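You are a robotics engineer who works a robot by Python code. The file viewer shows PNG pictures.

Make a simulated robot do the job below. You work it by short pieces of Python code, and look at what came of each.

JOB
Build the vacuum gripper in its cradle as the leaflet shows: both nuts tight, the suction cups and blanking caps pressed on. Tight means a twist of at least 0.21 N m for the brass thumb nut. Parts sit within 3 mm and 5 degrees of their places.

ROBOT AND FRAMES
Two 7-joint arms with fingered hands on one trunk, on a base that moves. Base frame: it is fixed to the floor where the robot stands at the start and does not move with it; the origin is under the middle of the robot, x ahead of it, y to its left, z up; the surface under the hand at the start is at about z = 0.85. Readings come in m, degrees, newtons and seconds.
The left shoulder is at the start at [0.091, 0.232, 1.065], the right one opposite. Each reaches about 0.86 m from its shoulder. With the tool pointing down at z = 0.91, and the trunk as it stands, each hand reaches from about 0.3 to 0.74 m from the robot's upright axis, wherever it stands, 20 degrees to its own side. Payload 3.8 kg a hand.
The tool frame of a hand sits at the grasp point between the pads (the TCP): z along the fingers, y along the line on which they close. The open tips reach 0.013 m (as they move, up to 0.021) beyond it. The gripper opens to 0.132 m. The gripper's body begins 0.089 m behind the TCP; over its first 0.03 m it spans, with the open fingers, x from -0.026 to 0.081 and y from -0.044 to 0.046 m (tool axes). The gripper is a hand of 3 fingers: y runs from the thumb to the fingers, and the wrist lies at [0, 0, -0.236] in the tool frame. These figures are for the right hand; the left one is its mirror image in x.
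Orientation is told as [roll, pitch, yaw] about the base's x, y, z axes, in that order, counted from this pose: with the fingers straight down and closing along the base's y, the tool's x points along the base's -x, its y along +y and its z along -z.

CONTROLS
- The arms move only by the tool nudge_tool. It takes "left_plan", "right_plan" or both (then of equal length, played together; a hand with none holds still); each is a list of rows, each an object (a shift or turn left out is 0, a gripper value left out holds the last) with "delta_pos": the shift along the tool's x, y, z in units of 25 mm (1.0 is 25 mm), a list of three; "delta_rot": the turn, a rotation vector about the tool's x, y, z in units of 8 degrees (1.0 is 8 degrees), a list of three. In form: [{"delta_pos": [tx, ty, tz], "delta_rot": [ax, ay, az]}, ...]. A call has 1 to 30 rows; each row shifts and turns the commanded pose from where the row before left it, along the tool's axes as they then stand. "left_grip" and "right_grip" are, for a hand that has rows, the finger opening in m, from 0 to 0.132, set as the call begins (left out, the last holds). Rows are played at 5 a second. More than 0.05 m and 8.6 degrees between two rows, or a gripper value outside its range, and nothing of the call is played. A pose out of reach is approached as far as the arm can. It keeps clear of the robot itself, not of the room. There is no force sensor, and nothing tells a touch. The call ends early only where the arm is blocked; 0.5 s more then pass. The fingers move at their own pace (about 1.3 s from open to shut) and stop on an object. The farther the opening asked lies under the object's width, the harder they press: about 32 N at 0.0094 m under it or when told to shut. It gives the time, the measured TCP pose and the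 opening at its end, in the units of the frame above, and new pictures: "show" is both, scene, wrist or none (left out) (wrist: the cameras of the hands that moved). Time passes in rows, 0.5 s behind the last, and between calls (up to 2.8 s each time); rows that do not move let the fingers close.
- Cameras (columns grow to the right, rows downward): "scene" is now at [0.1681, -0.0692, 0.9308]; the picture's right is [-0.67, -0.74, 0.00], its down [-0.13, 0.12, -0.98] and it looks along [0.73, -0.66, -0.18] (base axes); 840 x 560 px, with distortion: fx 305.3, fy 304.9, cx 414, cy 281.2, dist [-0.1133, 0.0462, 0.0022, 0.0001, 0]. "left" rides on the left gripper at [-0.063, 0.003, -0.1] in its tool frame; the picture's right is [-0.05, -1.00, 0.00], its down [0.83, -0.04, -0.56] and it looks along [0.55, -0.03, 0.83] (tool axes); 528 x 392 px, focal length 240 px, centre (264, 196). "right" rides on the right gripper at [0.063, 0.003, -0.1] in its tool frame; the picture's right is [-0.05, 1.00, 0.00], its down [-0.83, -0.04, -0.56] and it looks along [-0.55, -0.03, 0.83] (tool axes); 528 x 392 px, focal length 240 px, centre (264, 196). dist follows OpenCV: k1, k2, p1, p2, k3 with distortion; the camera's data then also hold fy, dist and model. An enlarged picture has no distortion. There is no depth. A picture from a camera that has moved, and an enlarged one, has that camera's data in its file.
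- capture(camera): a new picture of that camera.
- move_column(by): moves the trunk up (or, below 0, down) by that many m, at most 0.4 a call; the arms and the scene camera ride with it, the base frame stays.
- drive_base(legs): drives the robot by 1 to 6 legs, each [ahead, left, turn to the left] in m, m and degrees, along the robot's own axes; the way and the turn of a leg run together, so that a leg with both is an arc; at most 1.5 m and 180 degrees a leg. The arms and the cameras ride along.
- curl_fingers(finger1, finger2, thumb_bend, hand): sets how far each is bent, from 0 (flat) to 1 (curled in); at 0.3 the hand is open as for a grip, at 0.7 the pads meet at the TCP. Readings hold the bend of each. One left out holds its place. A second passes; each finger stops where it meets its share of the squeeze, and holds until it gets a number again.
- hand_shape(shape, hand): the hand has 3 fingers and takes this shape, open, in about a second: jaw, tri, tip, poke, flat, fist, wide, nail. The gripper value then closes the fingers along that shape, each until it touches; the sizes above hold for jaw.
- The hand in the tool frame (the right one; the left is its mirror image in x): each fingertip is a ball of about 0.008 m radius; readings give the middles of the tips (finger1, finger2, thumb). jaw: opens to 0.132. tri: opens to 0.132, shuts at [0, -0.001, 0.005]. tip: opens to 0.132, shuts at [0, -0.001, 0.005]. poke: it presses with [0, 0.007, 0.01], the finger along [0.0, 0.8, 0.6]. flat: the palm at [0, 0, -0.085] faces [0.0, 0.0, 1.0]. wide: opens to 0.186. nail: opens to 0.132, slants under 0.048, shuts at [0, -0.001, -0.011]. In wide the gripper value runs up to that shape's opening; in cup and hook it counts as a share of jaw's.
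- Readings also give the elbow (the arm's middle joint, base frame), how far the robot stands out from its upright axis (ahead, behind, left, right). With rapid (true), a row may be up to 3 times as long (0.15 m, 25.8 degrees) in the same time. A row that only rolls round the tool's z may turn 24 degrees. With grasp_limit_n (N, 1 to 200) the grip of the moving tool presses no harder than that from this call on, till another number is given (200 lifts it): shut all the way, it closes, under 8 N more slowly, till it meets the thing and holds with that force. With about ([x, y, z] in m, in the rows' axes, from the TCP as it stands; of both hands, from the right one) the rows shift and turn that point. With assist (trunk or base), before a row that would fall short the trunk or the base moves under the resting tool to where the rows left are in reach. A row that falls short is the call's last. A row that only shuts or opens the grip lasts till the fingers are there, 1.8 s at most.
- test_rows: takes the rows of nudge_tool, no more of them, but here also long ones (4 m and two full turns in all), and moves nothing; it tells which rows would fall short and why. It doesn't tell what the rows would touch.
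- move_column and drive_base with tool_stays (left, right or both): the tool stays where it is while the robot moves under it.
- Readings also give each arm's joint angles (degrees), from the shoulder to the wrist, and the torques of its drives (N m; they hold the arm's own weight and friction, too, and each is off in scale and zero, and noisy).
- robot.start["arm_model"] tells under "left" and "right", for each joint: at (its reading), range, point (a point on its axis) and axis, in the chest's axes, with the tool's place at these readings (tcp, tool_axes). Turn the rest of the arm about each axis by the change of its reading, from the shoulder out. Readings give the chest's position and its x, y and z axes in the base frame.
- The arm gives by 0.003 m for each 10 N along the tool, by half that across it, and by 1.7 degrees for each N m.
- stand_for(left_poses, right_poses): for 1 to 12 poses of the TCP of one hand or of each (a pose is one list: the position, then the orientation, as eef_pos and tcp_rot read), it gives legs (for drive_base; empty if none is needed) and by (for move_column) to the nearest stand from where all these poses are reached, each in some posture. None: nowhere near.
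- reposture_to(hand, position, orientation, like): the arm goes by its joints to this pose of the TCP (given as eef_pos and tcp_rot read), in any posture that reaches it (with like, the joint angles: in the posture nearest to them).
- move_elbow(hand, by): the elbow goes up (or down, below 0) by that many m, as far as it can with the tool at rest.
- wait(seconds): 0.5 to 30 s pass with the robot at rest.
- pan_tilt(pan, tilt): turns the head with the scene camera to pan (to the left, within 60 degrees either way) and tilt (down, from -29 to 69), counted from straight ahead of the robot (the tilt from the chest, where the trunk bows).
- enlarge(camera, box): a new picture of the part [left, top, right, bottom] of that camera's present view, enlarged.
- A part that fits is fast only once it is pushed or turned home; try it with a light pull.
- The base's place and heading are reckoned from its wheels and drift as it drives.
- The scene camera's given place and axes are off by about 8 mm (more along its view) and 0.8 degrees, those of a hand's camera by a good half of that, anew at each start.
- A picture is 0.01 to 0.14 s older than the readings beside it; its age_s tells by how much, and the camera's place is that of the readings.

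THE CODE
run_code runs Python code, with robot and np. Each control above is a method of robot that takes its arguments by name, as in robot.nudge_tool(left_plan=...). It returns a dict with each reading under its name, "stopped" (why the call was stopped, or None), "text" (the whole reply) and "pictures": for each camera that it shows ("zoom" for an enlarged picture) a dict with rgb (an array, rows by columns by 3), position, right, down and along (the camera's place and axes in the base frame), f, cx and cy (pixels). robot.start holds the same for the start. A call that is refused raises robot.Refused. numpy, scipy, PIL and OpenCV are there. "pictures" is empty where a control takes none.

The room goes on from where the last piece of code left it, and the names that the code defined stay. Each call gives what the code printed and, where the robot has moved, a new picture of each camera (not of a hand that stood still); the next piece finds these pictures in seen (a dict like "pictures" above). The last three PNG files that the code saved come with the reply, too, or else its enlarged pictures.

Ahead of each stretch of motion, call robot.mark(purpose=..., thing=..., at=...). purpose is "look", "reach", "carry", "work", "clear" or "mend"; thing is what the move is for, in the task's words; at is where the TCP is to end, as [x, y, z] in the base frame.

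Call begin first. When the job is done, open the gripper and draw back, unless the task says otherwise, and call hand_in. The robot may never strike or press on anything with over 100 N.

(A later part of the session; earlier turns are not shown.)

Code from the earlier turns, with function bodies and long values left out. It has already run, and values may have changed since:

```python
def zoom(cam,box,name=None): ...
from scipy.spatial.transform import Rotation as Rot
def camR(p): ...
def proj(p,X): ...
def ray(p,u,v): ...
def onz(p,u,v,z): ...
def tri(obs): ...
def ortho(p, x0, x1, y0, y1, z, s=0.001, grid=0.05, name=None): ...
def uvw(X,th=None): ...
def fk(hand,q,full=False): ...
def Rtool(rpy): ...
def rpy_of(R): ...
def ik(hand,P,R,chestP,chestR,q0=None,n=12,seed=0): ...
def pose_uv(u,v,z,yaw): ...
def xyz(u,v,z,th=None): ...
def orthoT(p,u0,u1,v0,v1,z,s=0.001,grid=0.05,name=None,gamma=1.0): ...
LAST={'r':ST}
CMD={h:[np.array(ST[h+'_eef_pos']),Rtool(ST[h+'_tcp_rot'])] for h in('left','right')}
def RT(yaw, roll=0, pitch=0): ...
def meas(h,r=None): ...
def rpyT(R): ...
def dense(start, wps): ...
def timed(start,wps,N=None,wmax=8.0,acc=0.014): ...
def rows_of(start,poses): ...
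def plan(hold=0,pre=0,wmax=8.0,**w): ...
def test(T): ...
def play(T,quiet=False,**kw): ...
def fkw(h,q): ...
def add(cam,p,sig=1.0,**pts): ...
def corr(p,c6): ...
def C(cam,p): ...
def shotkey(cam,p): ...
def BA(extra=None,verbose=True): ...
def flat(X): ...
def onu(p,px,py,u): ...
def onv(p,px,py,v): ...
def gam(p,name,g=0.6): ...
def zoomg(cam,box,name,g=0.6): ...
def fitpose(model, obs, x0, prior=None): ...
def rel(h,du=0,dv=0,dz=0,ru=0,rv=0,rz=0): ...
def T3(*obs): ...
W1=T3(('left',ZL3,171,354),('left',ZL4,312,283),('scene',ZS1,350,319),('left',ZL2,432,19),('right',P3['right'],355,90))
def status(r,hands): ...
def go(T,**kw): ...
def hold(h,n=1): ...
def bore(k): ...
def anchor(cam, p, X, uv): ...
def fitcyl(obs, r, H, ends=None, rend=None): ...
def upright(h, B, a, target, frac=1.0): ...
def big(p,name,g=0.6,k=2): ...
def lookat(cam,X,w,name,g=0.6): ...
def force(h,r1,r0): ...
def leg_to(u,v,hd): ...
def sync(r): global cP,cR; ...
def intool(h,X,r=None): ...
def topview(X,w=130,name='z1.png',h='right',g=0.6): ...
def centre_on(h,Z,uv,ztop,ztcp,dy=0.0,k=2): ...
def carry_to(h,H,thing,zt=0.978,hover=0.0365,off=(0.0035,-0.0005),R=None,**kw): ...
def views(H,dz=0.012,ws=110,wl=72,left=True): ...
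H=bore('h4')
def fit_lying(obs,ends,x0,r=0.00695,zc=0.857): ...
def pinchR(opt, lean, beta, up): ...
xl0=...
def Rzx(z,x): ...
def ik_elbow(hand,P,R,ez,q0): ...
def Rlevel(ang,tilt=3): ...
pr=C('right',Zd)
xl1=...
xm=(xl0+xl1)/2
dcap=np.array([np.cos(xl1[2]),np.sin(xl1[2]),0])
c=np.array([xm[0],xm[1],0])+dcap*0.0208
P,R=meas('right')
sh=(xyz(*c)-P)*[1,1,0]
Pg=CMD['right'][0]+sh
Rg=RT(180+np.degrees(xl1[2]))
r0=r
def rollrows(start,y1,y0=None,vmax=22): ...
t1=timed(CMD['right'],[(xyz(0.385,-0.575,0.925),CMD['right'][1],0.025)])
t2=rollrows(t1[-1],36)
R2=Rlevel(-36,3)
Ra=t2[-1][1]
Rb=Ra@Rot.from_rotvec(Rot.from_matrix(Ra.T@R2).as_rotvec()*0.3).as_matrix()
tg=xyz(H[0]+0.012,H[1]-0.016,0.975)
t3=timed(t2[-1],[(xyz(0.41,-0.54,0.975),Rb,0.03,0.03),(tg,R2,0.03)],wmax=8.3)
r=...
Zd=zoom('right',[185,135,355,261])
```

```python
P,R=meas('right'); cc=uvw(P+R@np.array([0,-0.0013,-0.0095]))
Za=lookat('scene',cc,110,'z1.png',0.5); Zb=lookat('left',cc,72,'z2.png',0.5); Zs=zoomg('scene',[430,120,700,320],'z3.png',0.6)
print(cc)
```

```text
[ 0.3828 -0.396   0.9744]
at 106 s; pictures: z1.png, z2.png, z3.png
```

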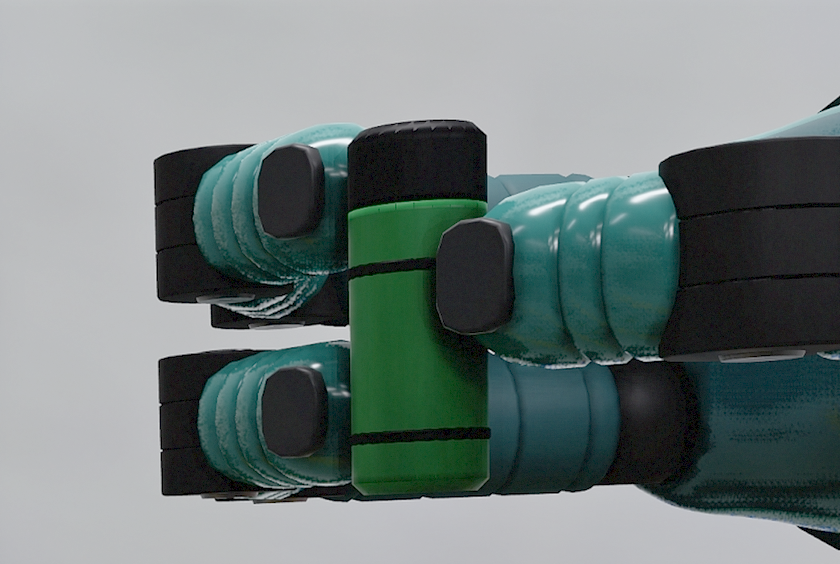

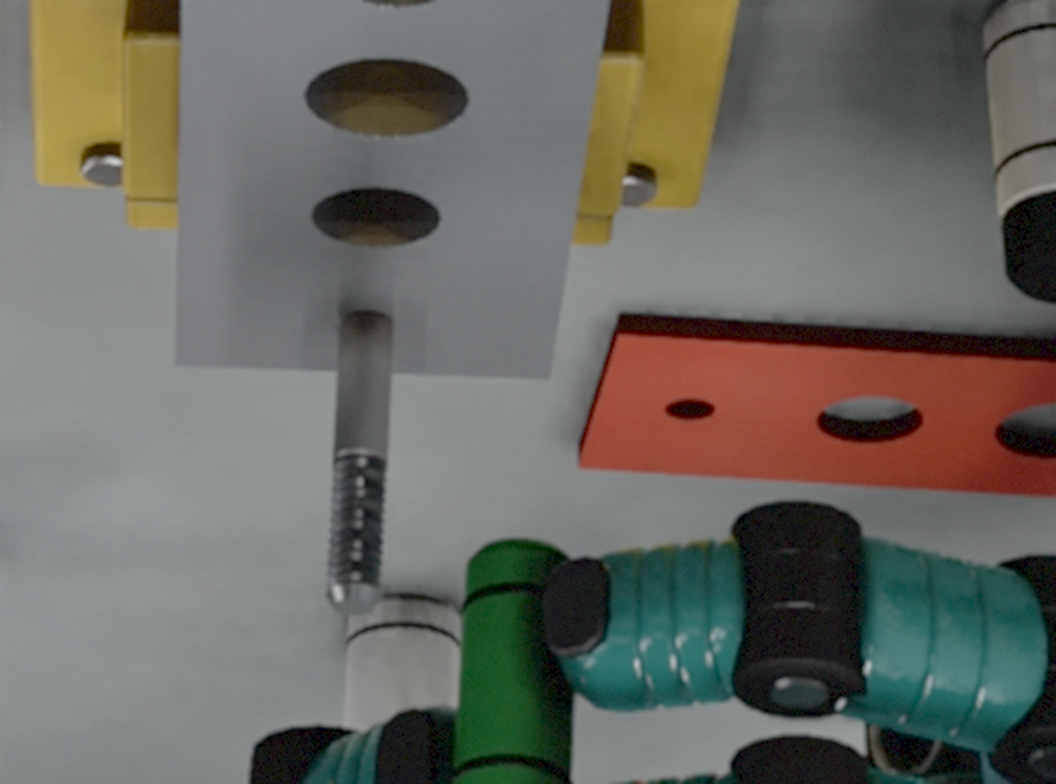

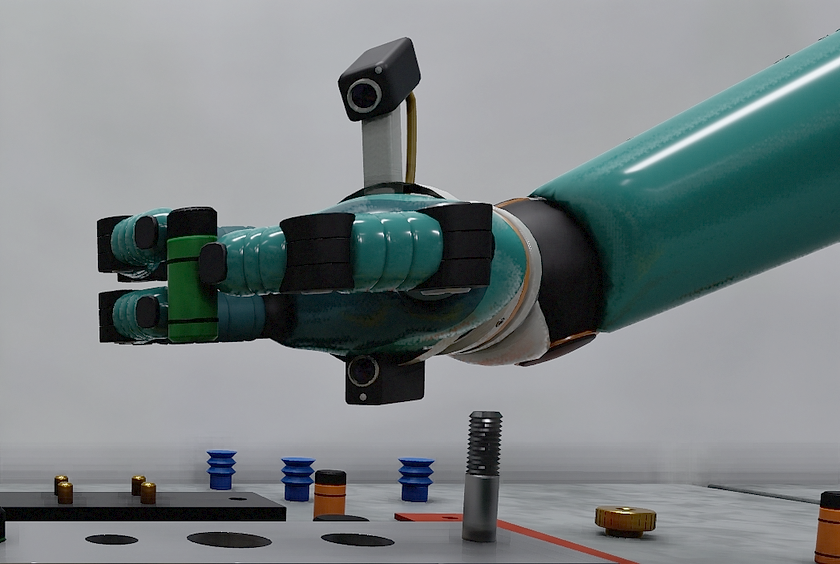

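```python
Hc=cc-[0,0,0.021]
oS=(C('scene',Za),[(348,220),(350,350),(351,470),(487,205),(488,380),(490,470)])
oL=(C('left',Zb),np.array([(468,570),(460,680),(455,760),(572,735),(570,780)])/2)
oR=(C('right',Zd),np.array([(384,340),(408,570),(578,380),(584,590)])/2)
B,a=fitcyl([oS,oR],0.0069,Hc,[(oS[0],(420,495)),(oR[0],(250,336.5))],0.0058)
B2,a2=fitcyl([oS,oL],0.0069,Hc,[(oS[0],(420,495)),(oL[0],(258,270))],0.0058)
print('foot in tool',intool('right',xyz(*B))*1000, meas('right')[1].T@xyz(*a))
pr=C('right',seen['right']); P,R=meas('right')
def tool_on_x(p,uv,x):
    d=R.T@ray(p,*uv); o=R.T@(p['position']-P); return (o+d*(x-o[0])/d[0])*1000
print('thumb PIP',tool_on_x(pr,(87,246),0.012),'DIP',tool_on_x(pr,(180,196),0.0105),'f1 PIP',tool_on_x(pr,(447,203),0.0235),'DIP',tool_on_x(pr,(350,166),0.0225))
```

```text
end heights [-0.2  0.8]
bottom - target mm [-0.78 -1.45 -0.17] lean to +u,+v deg [-1.6  2.3] res [ 0.06  0.07  0.16  0.11  0.06  0.18 -0.14 -0.1  -0.14 -0.03]
end heights [-0.1  1.6]
bottom - target mm [-0.85 -1.44 -0.12] lean to +u,+v deg [-3.5  2.8] res [ 0.04  0.06  0.17  0.06  0.04  0.17 -0.01 -0.06 -0.19 -0.15 -0.1 ]
foot in tool [-21.1795  -2.7685  -9.1757] [1.     0.0012 0.    ]
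thumb PIP [ 12.     -55.0546 -46.3855] DIP [ 10.5    -35.5126 -18.1149] f1 PIP [ 23.5     46.7009 -46.8322] DIP [ 22.5     29.2018 -21.6615]
at 106 s; pictures: none, as the robot has not moved
```

```python
ft=np.array([-0.0212,-0.0028,-0.0092])
R2=Rlevel(-38,2)@Rot.from_rotvec([0,0,np.radians(-2)]).as_matrix(); print('finger side up',(R2@[0,1,0])[2])
P,R=meas('right'); err=P-CMD['right'][0]
Pt=xyz(*(H+[0,0,0.0035]))-R2@ft-err*[0.5,0.5,0]
robot.mark(purpose='carry',thing='green cartridge',at=list(Pt))
r0=r
r=go(plan(right=[(Pt+[0,0,0.03],R2,0.012,0.008),(Pt,R2,0.006)])); print(force('right',r,r0),'elbow',uvw(r['right_elbow']))
Za,Zb=views(H); Zd=zoom('right',[185,150,355,276]); big(Zd,'z3.png')
```

```text
finger side up 0.034878236872062644
right t 108.4 uvz [ 0.3593 -0.3622  0.9237] rpy [44.8 87.1 -7.1] | meas-cmd mm [ 1.3 -0.3  0.7] deg [ 0.1 -0.1 -0. ] gap 0.0098
   q [116.3, 60.6, -106.3, 93.8, 13.5, 73.7, 147.0] tq [14.46, 3.6, 5.5, -0.82, 0.75, 0.54, 0.0] 
   tips [[0.0117, 0.0121, -0.0111], [-0.0122, 0.0124, -0.0105], [-0.0006, -0.0151, -0.0116]] bend [0.73, 0.73, 0.56]
[-0.1 -0.9 -0.4] elbow [ 0.3352 -0.7464  1.0787]
at 108 s; pictures: scene, right, z1.png, z2.png, z3.png
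```

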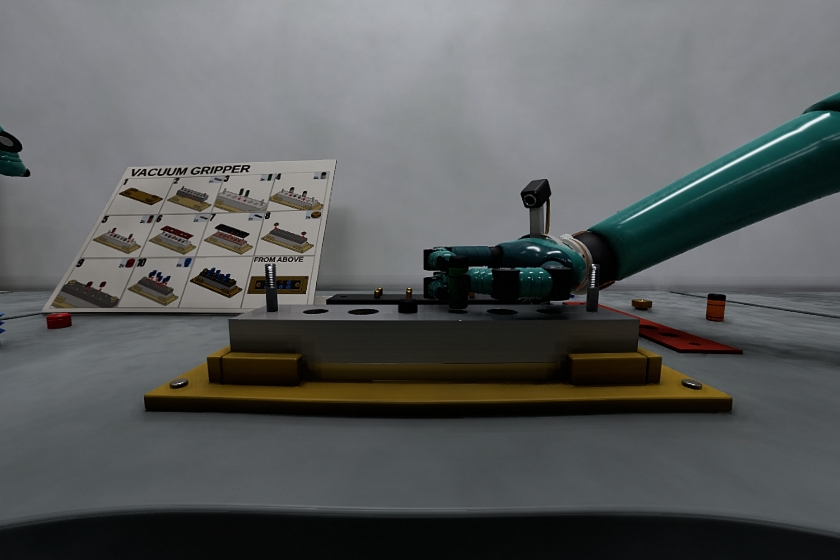

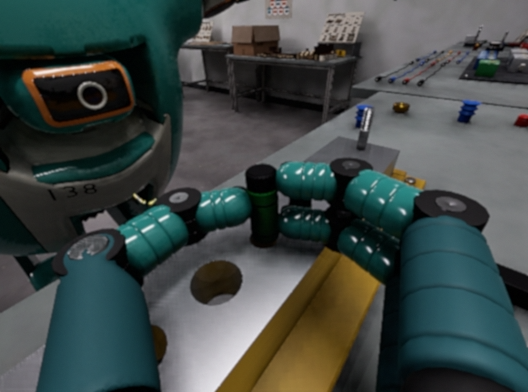

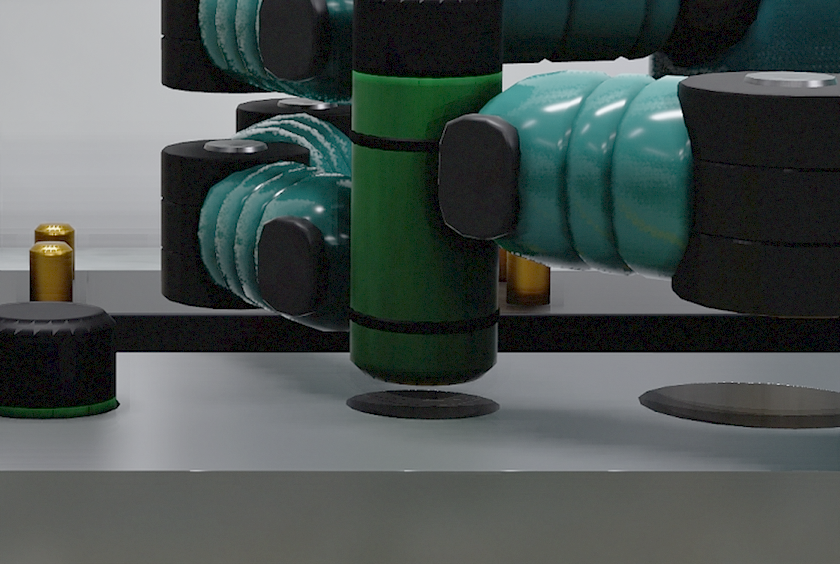

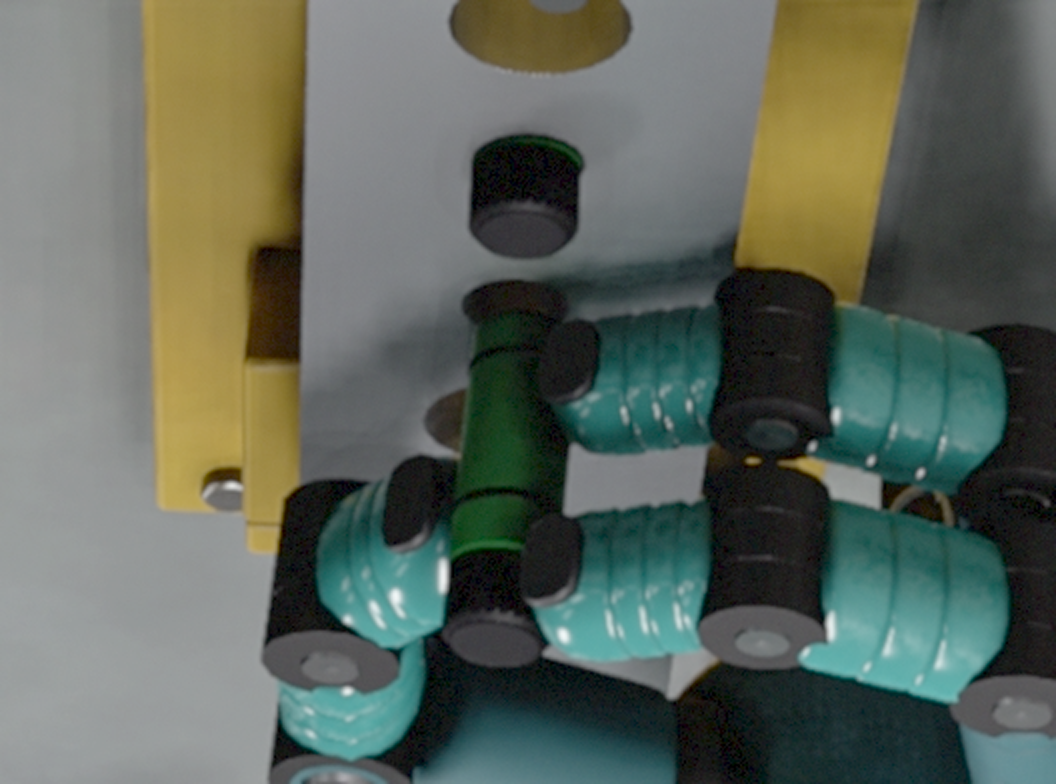

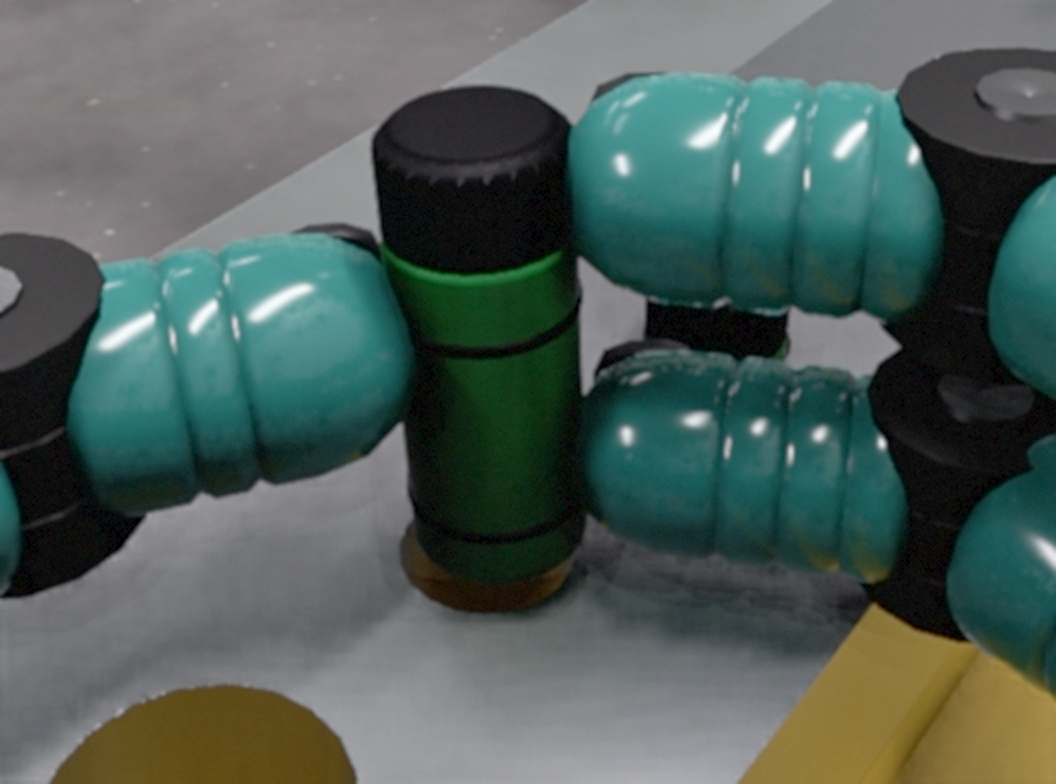

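```python
ps=anchor('scene',Za,H,(423,404)); pl=anchor('left',Zb,H,(515.5/2,306/2)); pr=anchor('right',Zd,H,(487/2,552/2))
oS=(ps,[(352,90),(351,230),(350,355),(502,80),(499,260),(497,355)])
oL=(pl,np.array([(472,335),(465,410),(456,490),(567,470),(563,510)])/2)
oR=(pr,np.array([(384,246),(408,470),(578,280),(584,490)])/2)
B,a=fitcyl([oS,oR,oL],0.0069,H,[(ps,(423,384)),(pr,(250,292))],0.0058)
B2,a2=fitcyl([oS,oL],0.0069,H,[(ps,(423,384))],0.0058)
```

```text
anchor scene [ 0.1  0.8 -0.1]
anchor left [ 1.2  0.7 -1.4]
anchor right [0.7 0.6 0. ]
end heights [3.1 3.2]
bottom - target mm [ 1.49 -0.16  3.06] lean to +u,+v deg [-3.1  0.5] res [ 0.02  0.03  0.05  0.11  0.11  0.07 -0.17 -0.13 -0.05 -0.    0.05 -0.07 -0.01 -0.04 -0.13]
end heights [3.1]
bottom - target mm [ 1.49 -0.17  3.07] lean to +u,+v deg [-3.2  0.4] res [ 0.07  0.06  0.06  0.06  0.08  0.05  0.05 -0.09 -0.05 -0.   -0.08]
at 108 s; pictures: none, as the robot has not moved
```

```python
b=upright('right',B,a,H+[0,0,0.001],0.25); c_=(b[0]+[0,0,-0.002],b[1])
r=go(plan(right=[b+(0.001,0.0003),c_+(0.0008,)])); print(force('right',r,r0))
Za,Zb=views(H); Zd=zoom('right',[185,150,355,276]); big(Zd,'z3.png')
```

```text
right t 109.6 uvz [ 0.3575 -0.3618  0.9194] rpy [ 41.   88.1 -10.8] | meas-cmd mm [0.6 0.  0.4] deg [ 0.2 -0.   0.2] gap 0.0094
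   q [115.6, 60.2, -106.3, 93.4, 13.8, 74.0, 147.1] tq [14.44, 3.71, 5.63, -0.73, 0.82, 0.68, 0.06] 
   tips [[0.0124, 0.011, -0.0107], [-0.0114, 0.0113, -0.0113], [0.0008, -0.0163, -0.0114]] bend [0.73, 0.73, 0.56]
[-0.3 -1.2  0.2]
at 110 s; pictures: scene, right, z1.png, z2.png, z3.png
```

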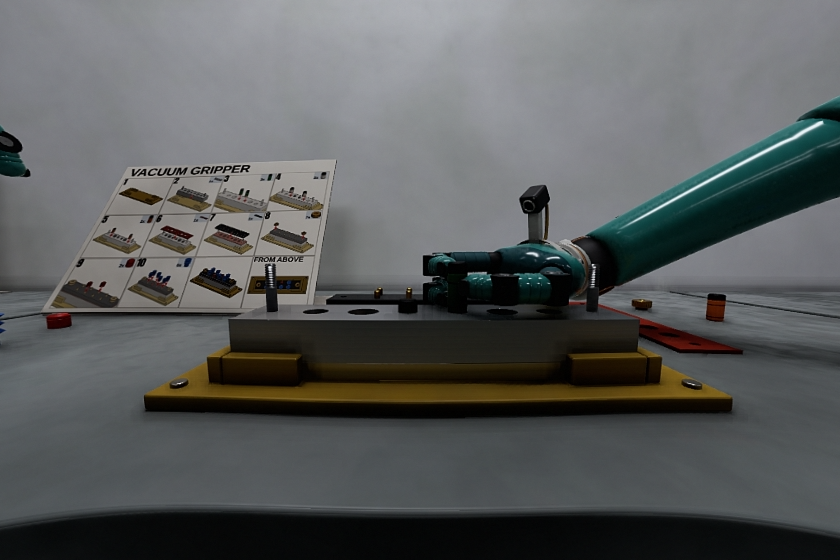

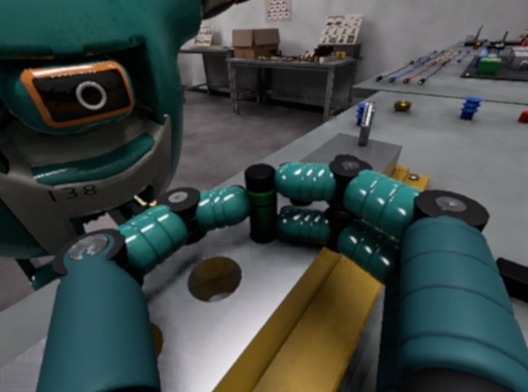

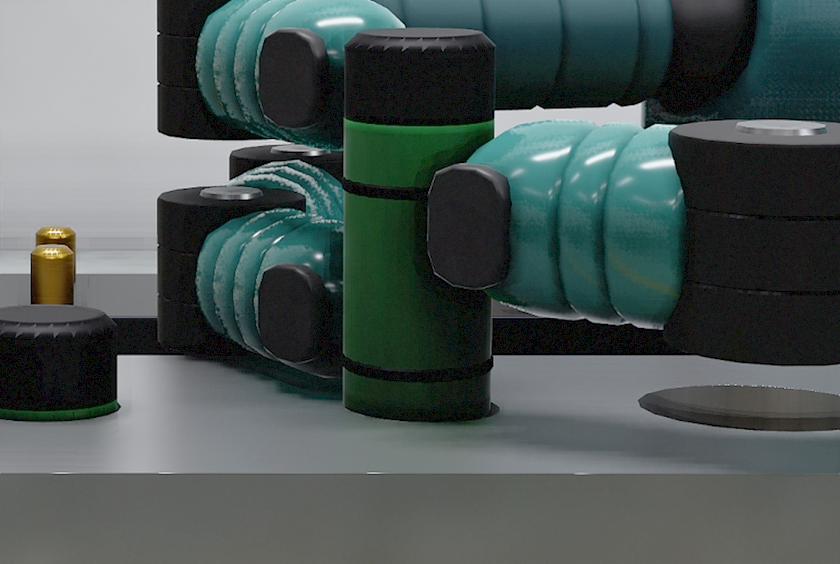

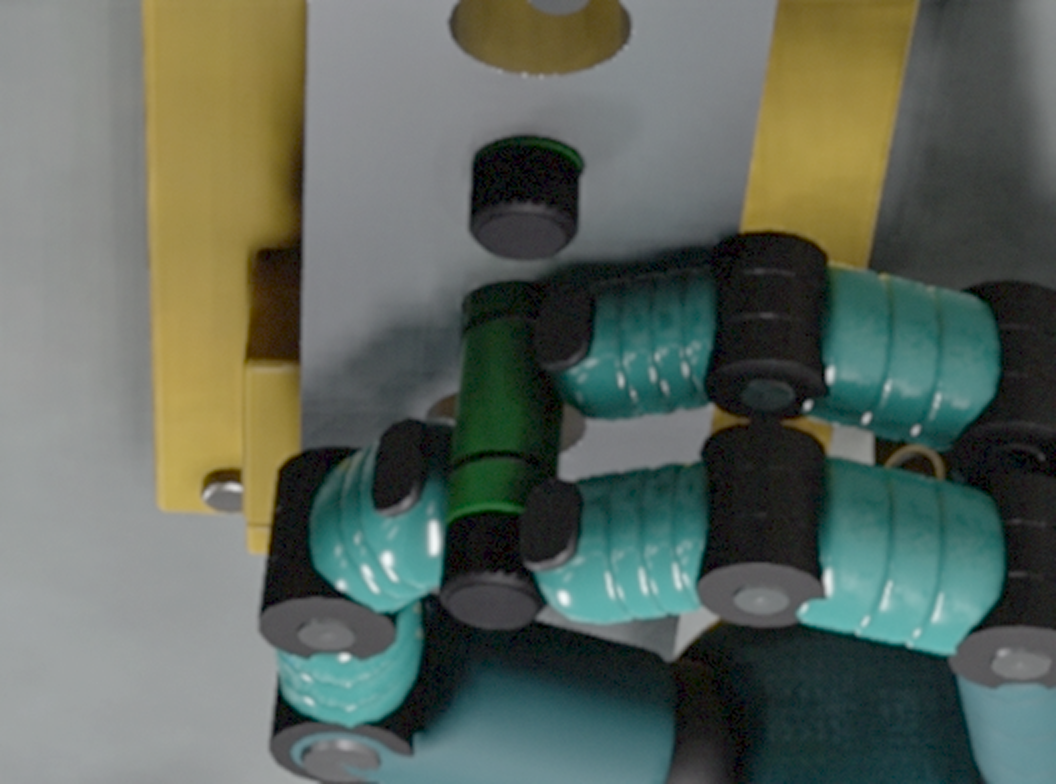

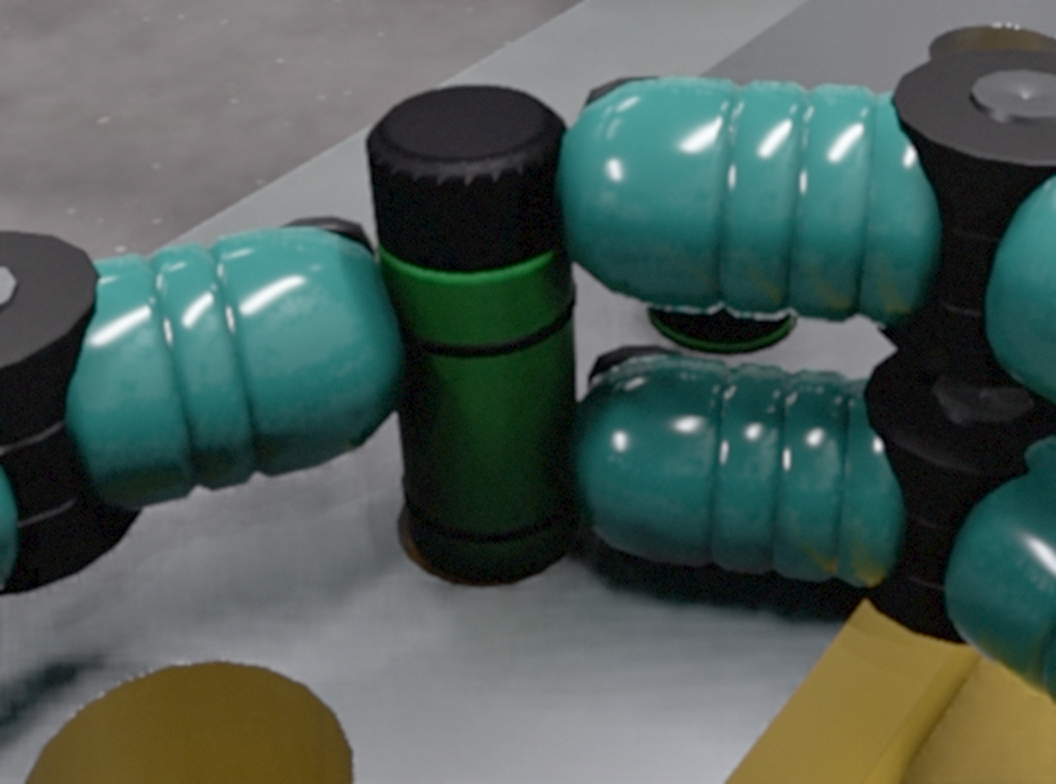

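```python
r=go(plan(right=[rel('right',0,-0.6,-0.9)+(0.0005,)]),quiet=True); print(force('right',r,r0))
Za=lookat('scene',H+[0,0,0.012],110,'z1.png',0.5)
robot.mark(purpose='clear',thing='green cartridge',at=list(CMD['right'][0]))
r=play(hold('right',3),right_grip=0.018)
Zb=lookat('scene',H+[0,0,0.012],110,'z2.png',0.5)
```

```text
[ 0.  -1.8 -0.4]
right t 111.7 uvz [ 0.3588 -0.363   0.9186] rpy [ 41.  88. -11.] | meas-cmd mm [ 2.  -0.6  0.5] deg [-0.  -0.1  0.1] gap 0.0172
   q [115.5, 60.2, -106.4, 93.4, 13.7, 74.0, 147.0] tq [14.5, 3.95, 5.35, -0.6, 0.76, 0.53, 0.05] 
   tips [[0.0123, 0.016, -0.0107], [-0.0114, 0.017, -0.0106], [-0.0006, -0.0191, -0.0118]] bend [0.71, 0.7, 0.54]
at 112 s; pictures: scene, right, z1.png, z2.png
```

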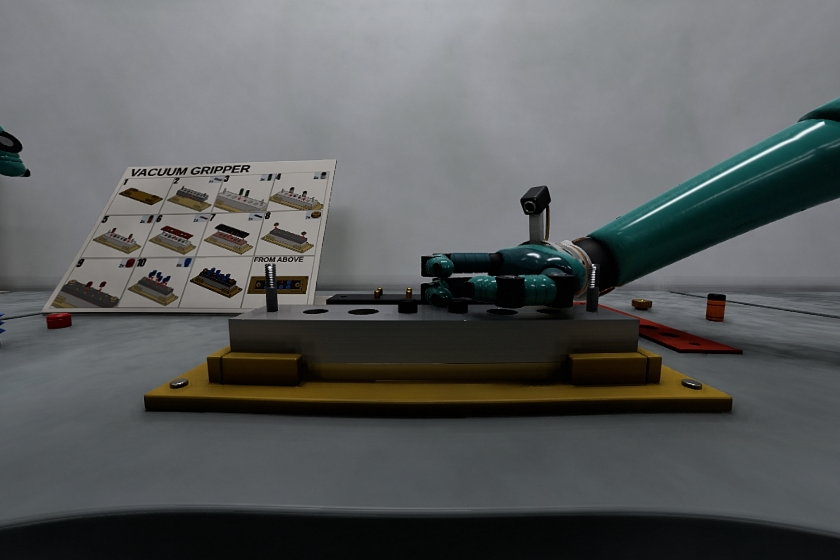

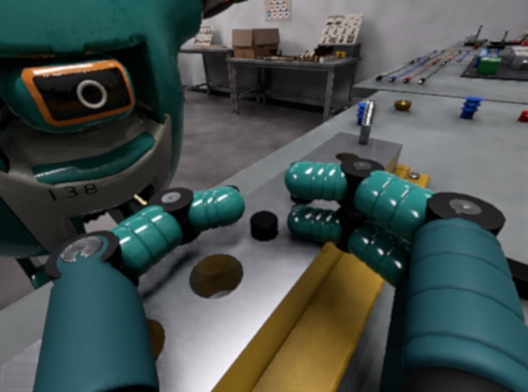

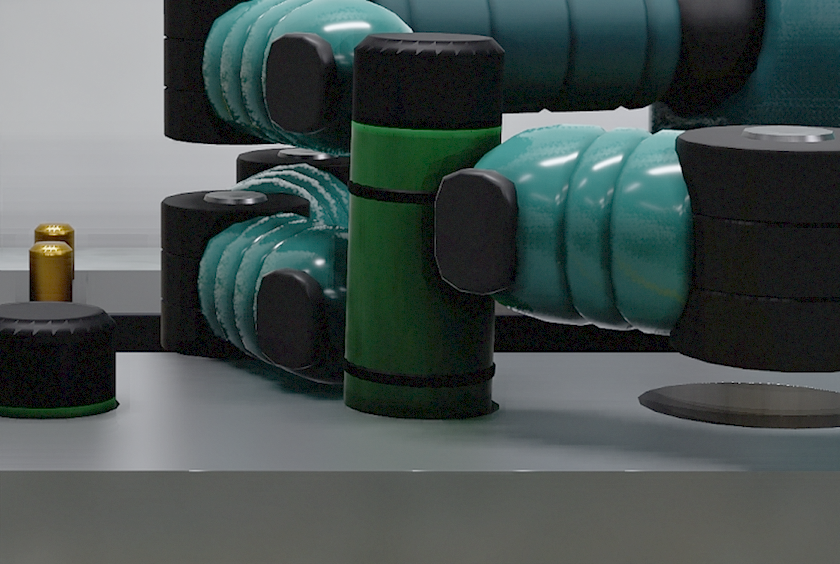

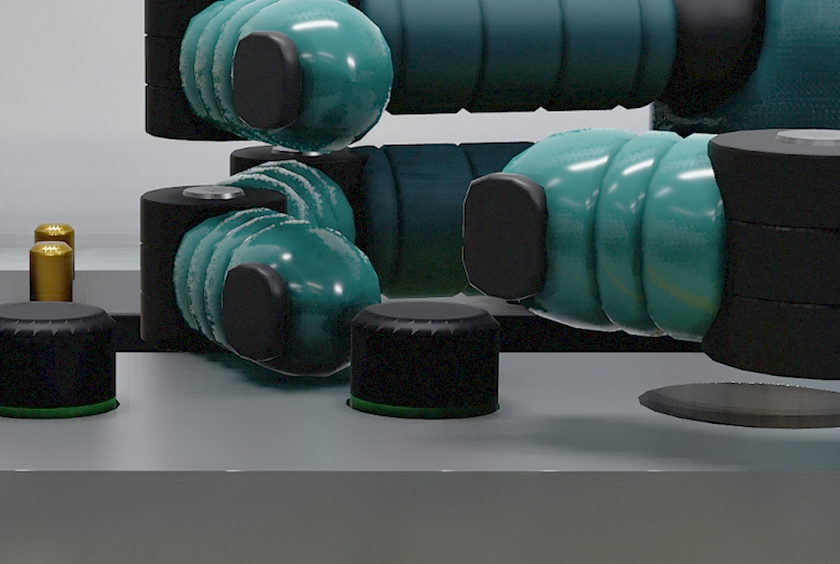

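```python
W1[:]=[0.4722,-0.4800,0.886]
P,R=CMD['right']; pre=xyz(W1[0]+0.002,W1[1],0.932); Rv=RT(90)
Rm=R@Rot.from_rotvec(Rot.from_matrix(R.T@Rv).as_rotvec()*0.85).as_matrix()
robot.mark(purpose='reach',thing='white cartridge',at=list(pre))
T=plan(right=[(P+[0,0,0.06],R,0.02,0.02),(xyz(W1[0],W1[1],0.965),Rm,0.04,0.02),(pre,Rv,0.02)],wmax=8.3); print(len(T['right']))
r=go(T,right_grip=0.06,grasp_limit_n=200)
r=robot.hand_shape(shape='jaw',hand='right'); LAST['r']=r
Zc=topview(W1); print(2*proj(C('right',Zc),xyz(*W1)))
```

```text
24
right t 116.8 uvz [ 0.476  -0.4803  0.9325] rpy [-0.1 -0.1 90.3] | meas-cmd mm [ 1.8 -0.3  0.5] deg [ 0.1 -0.1 -0.3] gap 0.0598
   q [140.9, 62.9, -98.2, 99.1, -65.9, 82.2, 61.2] tq [13.79, 2.08, 5.53, -2.26, -0.09, 0.03, -0.02] 
   tips [[0.0123, 0.0381, -0.0025], [-0.012, 0.0382, -0.0029], [0.0, -0.039, -0.0039]] bend [0.54, 0.53, 0.42]
[527.5093 393.2782]
at 118 s; pictures: scene, right, z1.png
```

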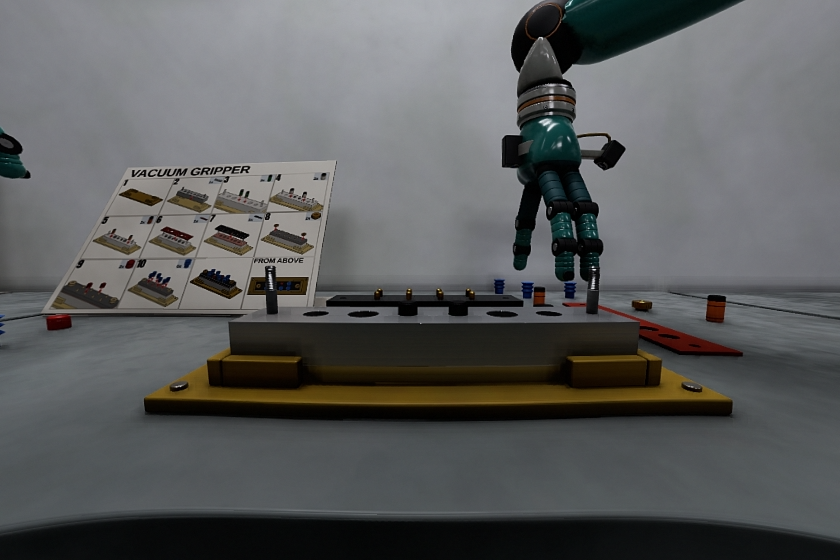

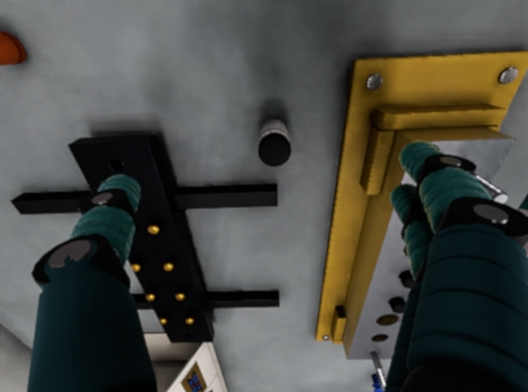

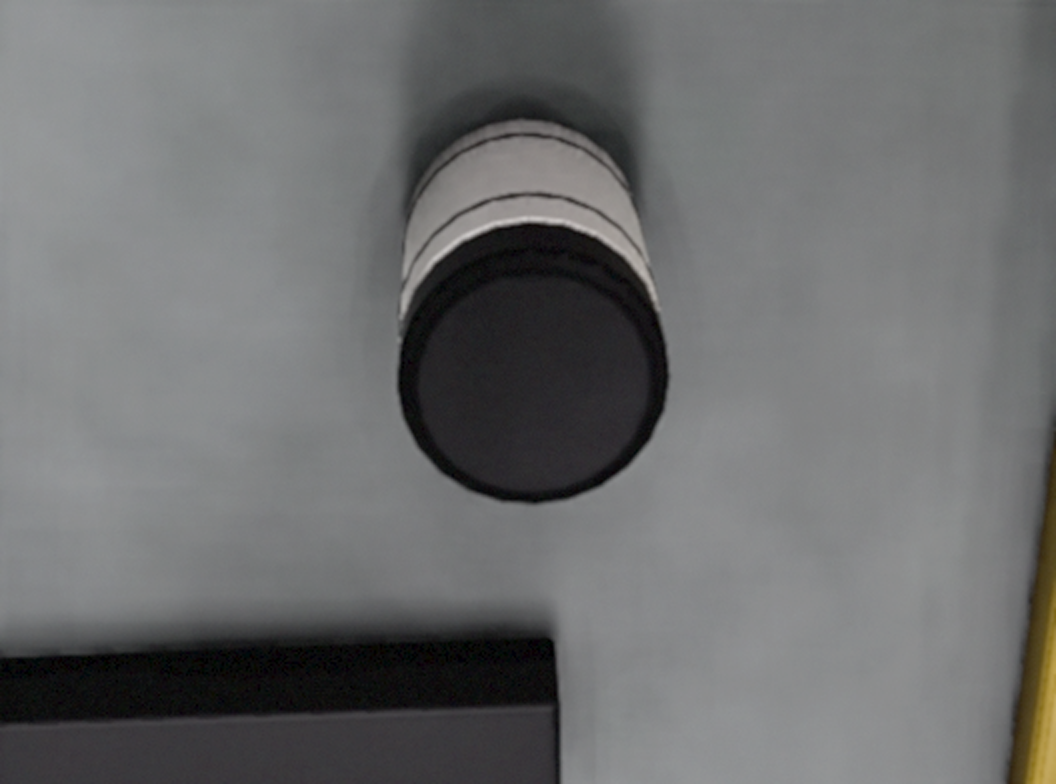

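```python
Pm,Pn,R=centre_on('right',Zc,(533,383),0.886,0.882,dy=-0.001)
robot.mark(purpose='reach',thing='white cartridge',at=list(Pn))
r=go(plan(right=[(Pm,R,0.007,0.005),(Pn,R,0.01)]),right_grip=0.034,quiet=True)
r=play(hold('right'),right_grip=0.012,grasp_limit_n=15)
robot.mark(purpose='carry',thing='white cartridge',at=list(Pn+[0,0,0.015]))
r=go(plan(right=[(Pn+[0,0,0.015],R,0.01)]))
Zc=zoom('right',[180,110,350,236]); big(Zc,'z1.png')
```

```text
part [ 0.4717 -0.4809  0.886 ] shift [-2.  -2.1  0. ]
right t 121.1 uvz [ 0.4734 -0.4805  0.8819] rpy [ 0.  -0.1 90.2] | meas-cmd mm [ 1.2  1.6 -0.1] deg [-0.  -0.1 -0.2] gap 0.0172
   q [136.7, 62.4, -100.9, 102.2, -69.9, 76.1, 63.0] tq [14.38, 2.36, 5.55, -2.06, -0.03, 0.13, 0.04] 
   tips [[0.0121, 0.0135, 0.0038], [-0.0128, 0.0175, 0.0054], [0.0004, -0.0132, 0.0035]] bend [0.67, 0.65, 0.66]
right t 122.0 uvz [ 0.4729 -0.4814  0.8973] rpy [ 0.  -0.1 90.2] | meas-cmd mm [0.6 0.7 0.3] deg [-0.  -0.1 -0.2] gap 0.0163
   q [138.0, 62.8, -100.0, 101.7, -68.7, 77.9, 62.6] tq [14.56, 2.2, 5.64, -2.53, 0.05, 0.19, 0.03] 
   tips [[0.0121, 0.0135, 0.0038], [-0.0128, 0.0175, 0.0054], [0.0003, -0.0139, 0.0028]] bend [0.67, 0.65, 0.66]
at 122 s; pictures: scene, right, z1.png
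```

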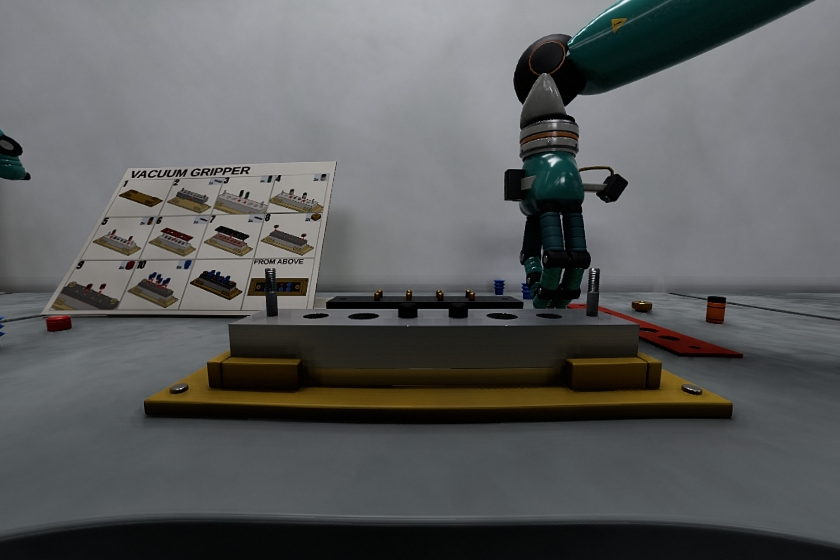

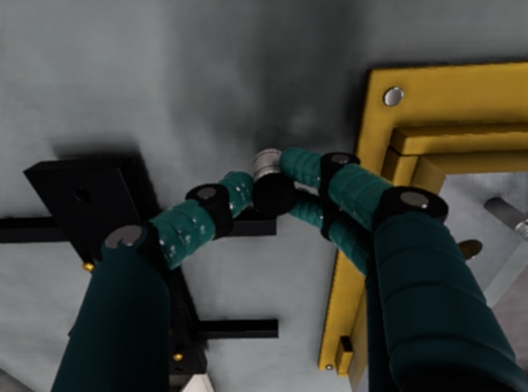

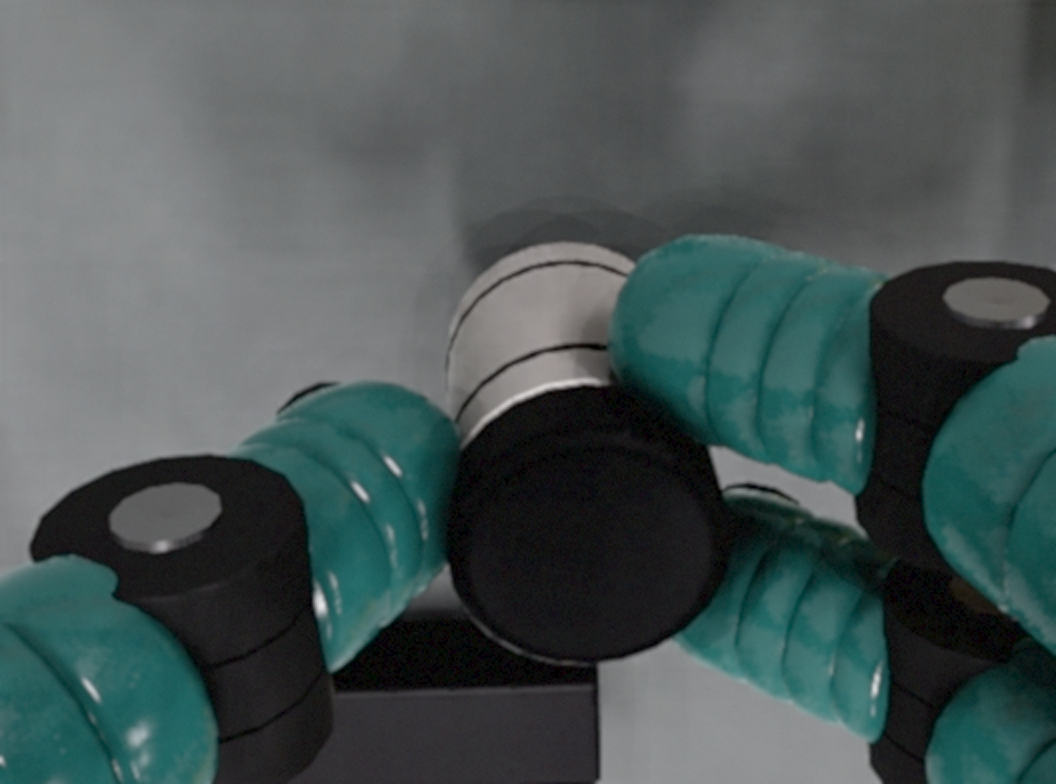

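```python
H=bore('h2')
r=carry_to('right',H,'white cartridge',zt=0.958,hover=0.0355,off=(0.002,-0.002))
Za,Zb=views(H)
```

```text
right t 124.6 uvz [ 0.3669 -0.3043  0.9343] rpy [ 0.  -0.1 90.2] | meas-cmd mm [1.1 0.9 0.3] deg [-0.  -0.1 -0.2] gap 0.0166
   q [148.7, 39.6, -94.7, 102.9, -60.3, 75.6, 87.7] tq [13.68, 4.57, 5.08, -2.68, -0.1, 0.05, 0.1] 
   tips [[0.0121, 0.0135, 0.0038], [-0.0128, 0.0175, 0.0054], [0.0003, -0.0139, 0.0028]] bend [0.67, 0.65, 0.66]
at 125 s; pictures: scene, right, z1.png, z2.png
```

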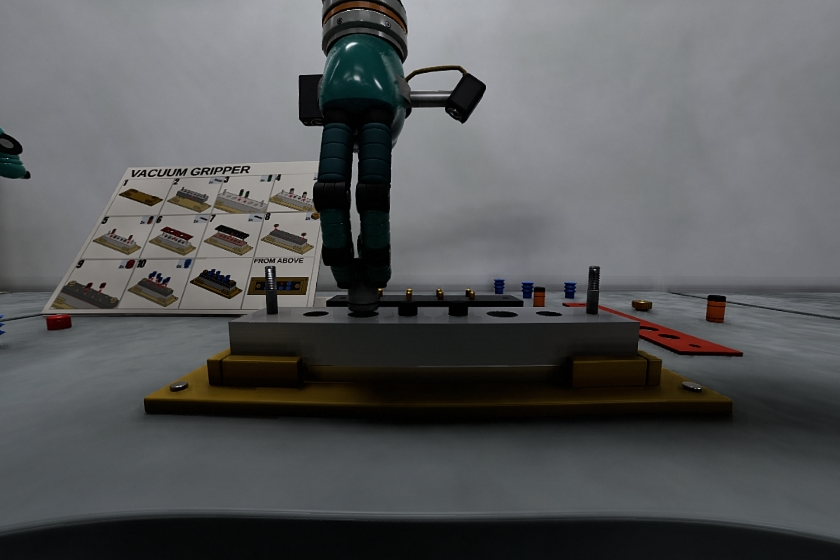

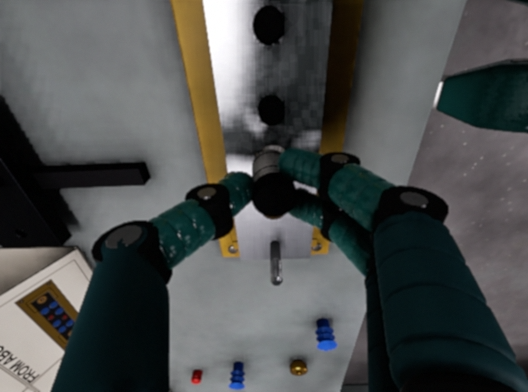

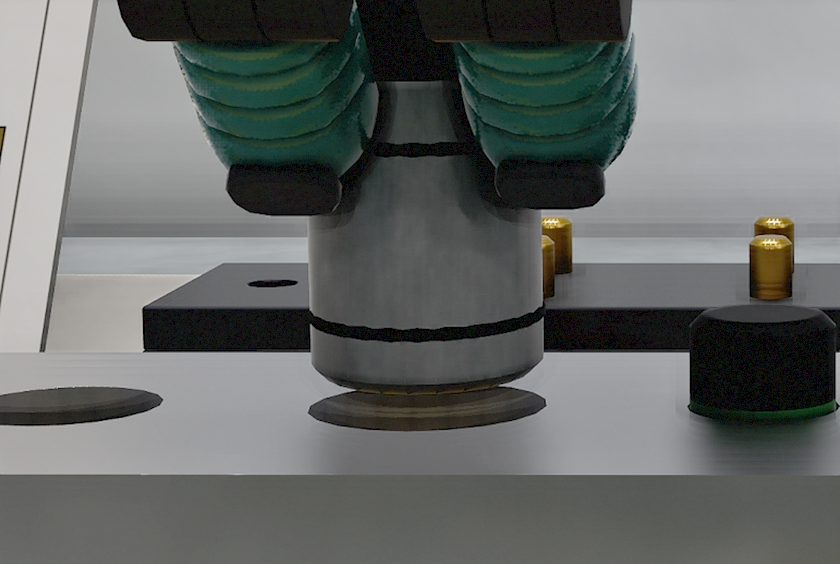

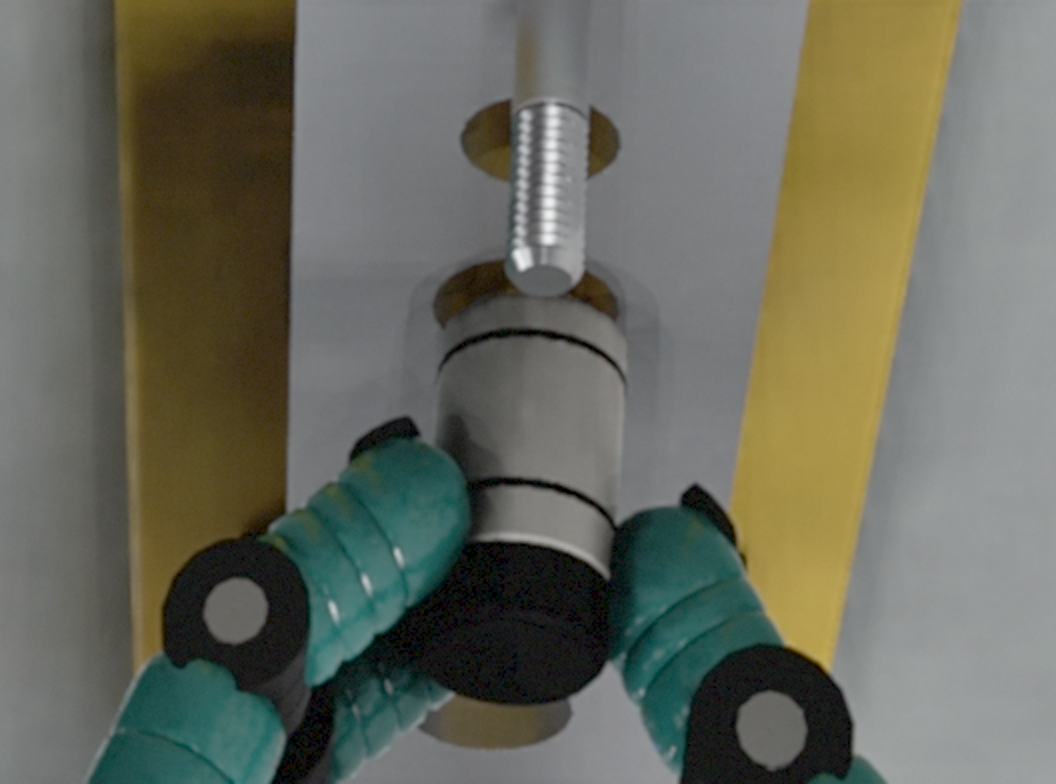

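```python
def insert(h,B,a,H,depth,thing):
    b=upright(h,B,a,H+[0,0,0.001]); c_=(b[0]+[0,0,-0.003],b[1]); d_=(b[0]+[0,0,-0.001-depth],b[1])
    robot.mark(purpose='work',thing=thing,at=list(d_[0]))
    r0=LAST['r']; r=go(plan(wmax=2,**{h:[b+(0.0015,0.0003),c_+(0.0012,0.0005),d_+(0.003,)]})); print('force',force(h,r,r0)); return r
ps=anchor('scene',Za,H,(427,409)); pl=anchor('left',Zb,H,(526/2,305/2))
B,a=fitcyl([(ps,[(308,230),(310,300),(311,350),(542,215),(543,290),(543,345)]),(pl,np.array([(440,350),(437,420),(626,365),(622,450),(613,560)])/2)],0.0109,H,[(ps,(427,395))],0.0098)
if np.abs(B-H)[:2].max()<0.003:
    r=insert('right',B,a,H,0.008,'white cartridge')
    Za=lookat('scene',H+[0,0,0.012],110,'z1.png',0.5)
```

```text
anchor scene [-0.   0.3  0.2]
anchor left [ 1.1  0.7 -1.2]
end heights [3.5]
bottom - target mm [1.31 0.03 3.47] lean to +u,+v deg [-2.4 -0.6] res [ 0.12  0.07  0.08  0.08  0.12  0.08  0.23 -0.26  0.01  0.13 -0.15]
right t 126.6 uvz [ 0.3671 -0.3044  0.9224] rpy [ 2.1  0.3 90.1] | meas-cmd mm [ 1.3  0.5 -0.1] deg [ 0.3 -0.3 -0.1] gap 0.0166
   q [146.9, 38.9, -94.9, 101.7, -59.6, 76.0, 86.5] tq [13.65, 3.99, 4.87, -2.59, 0.08, 0.18, 0.05] 
   tips [[0.0121, 0.0135, 0.0038], [-0.0128, 0.0175, 0.0054], [0.0003, -0.0139, 0.0028]] bend [0.67, 0.65, 0.66]
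force [-0.7 -0.4 -0.3]
at 127 s; pictures: scene, right, z1.png
```

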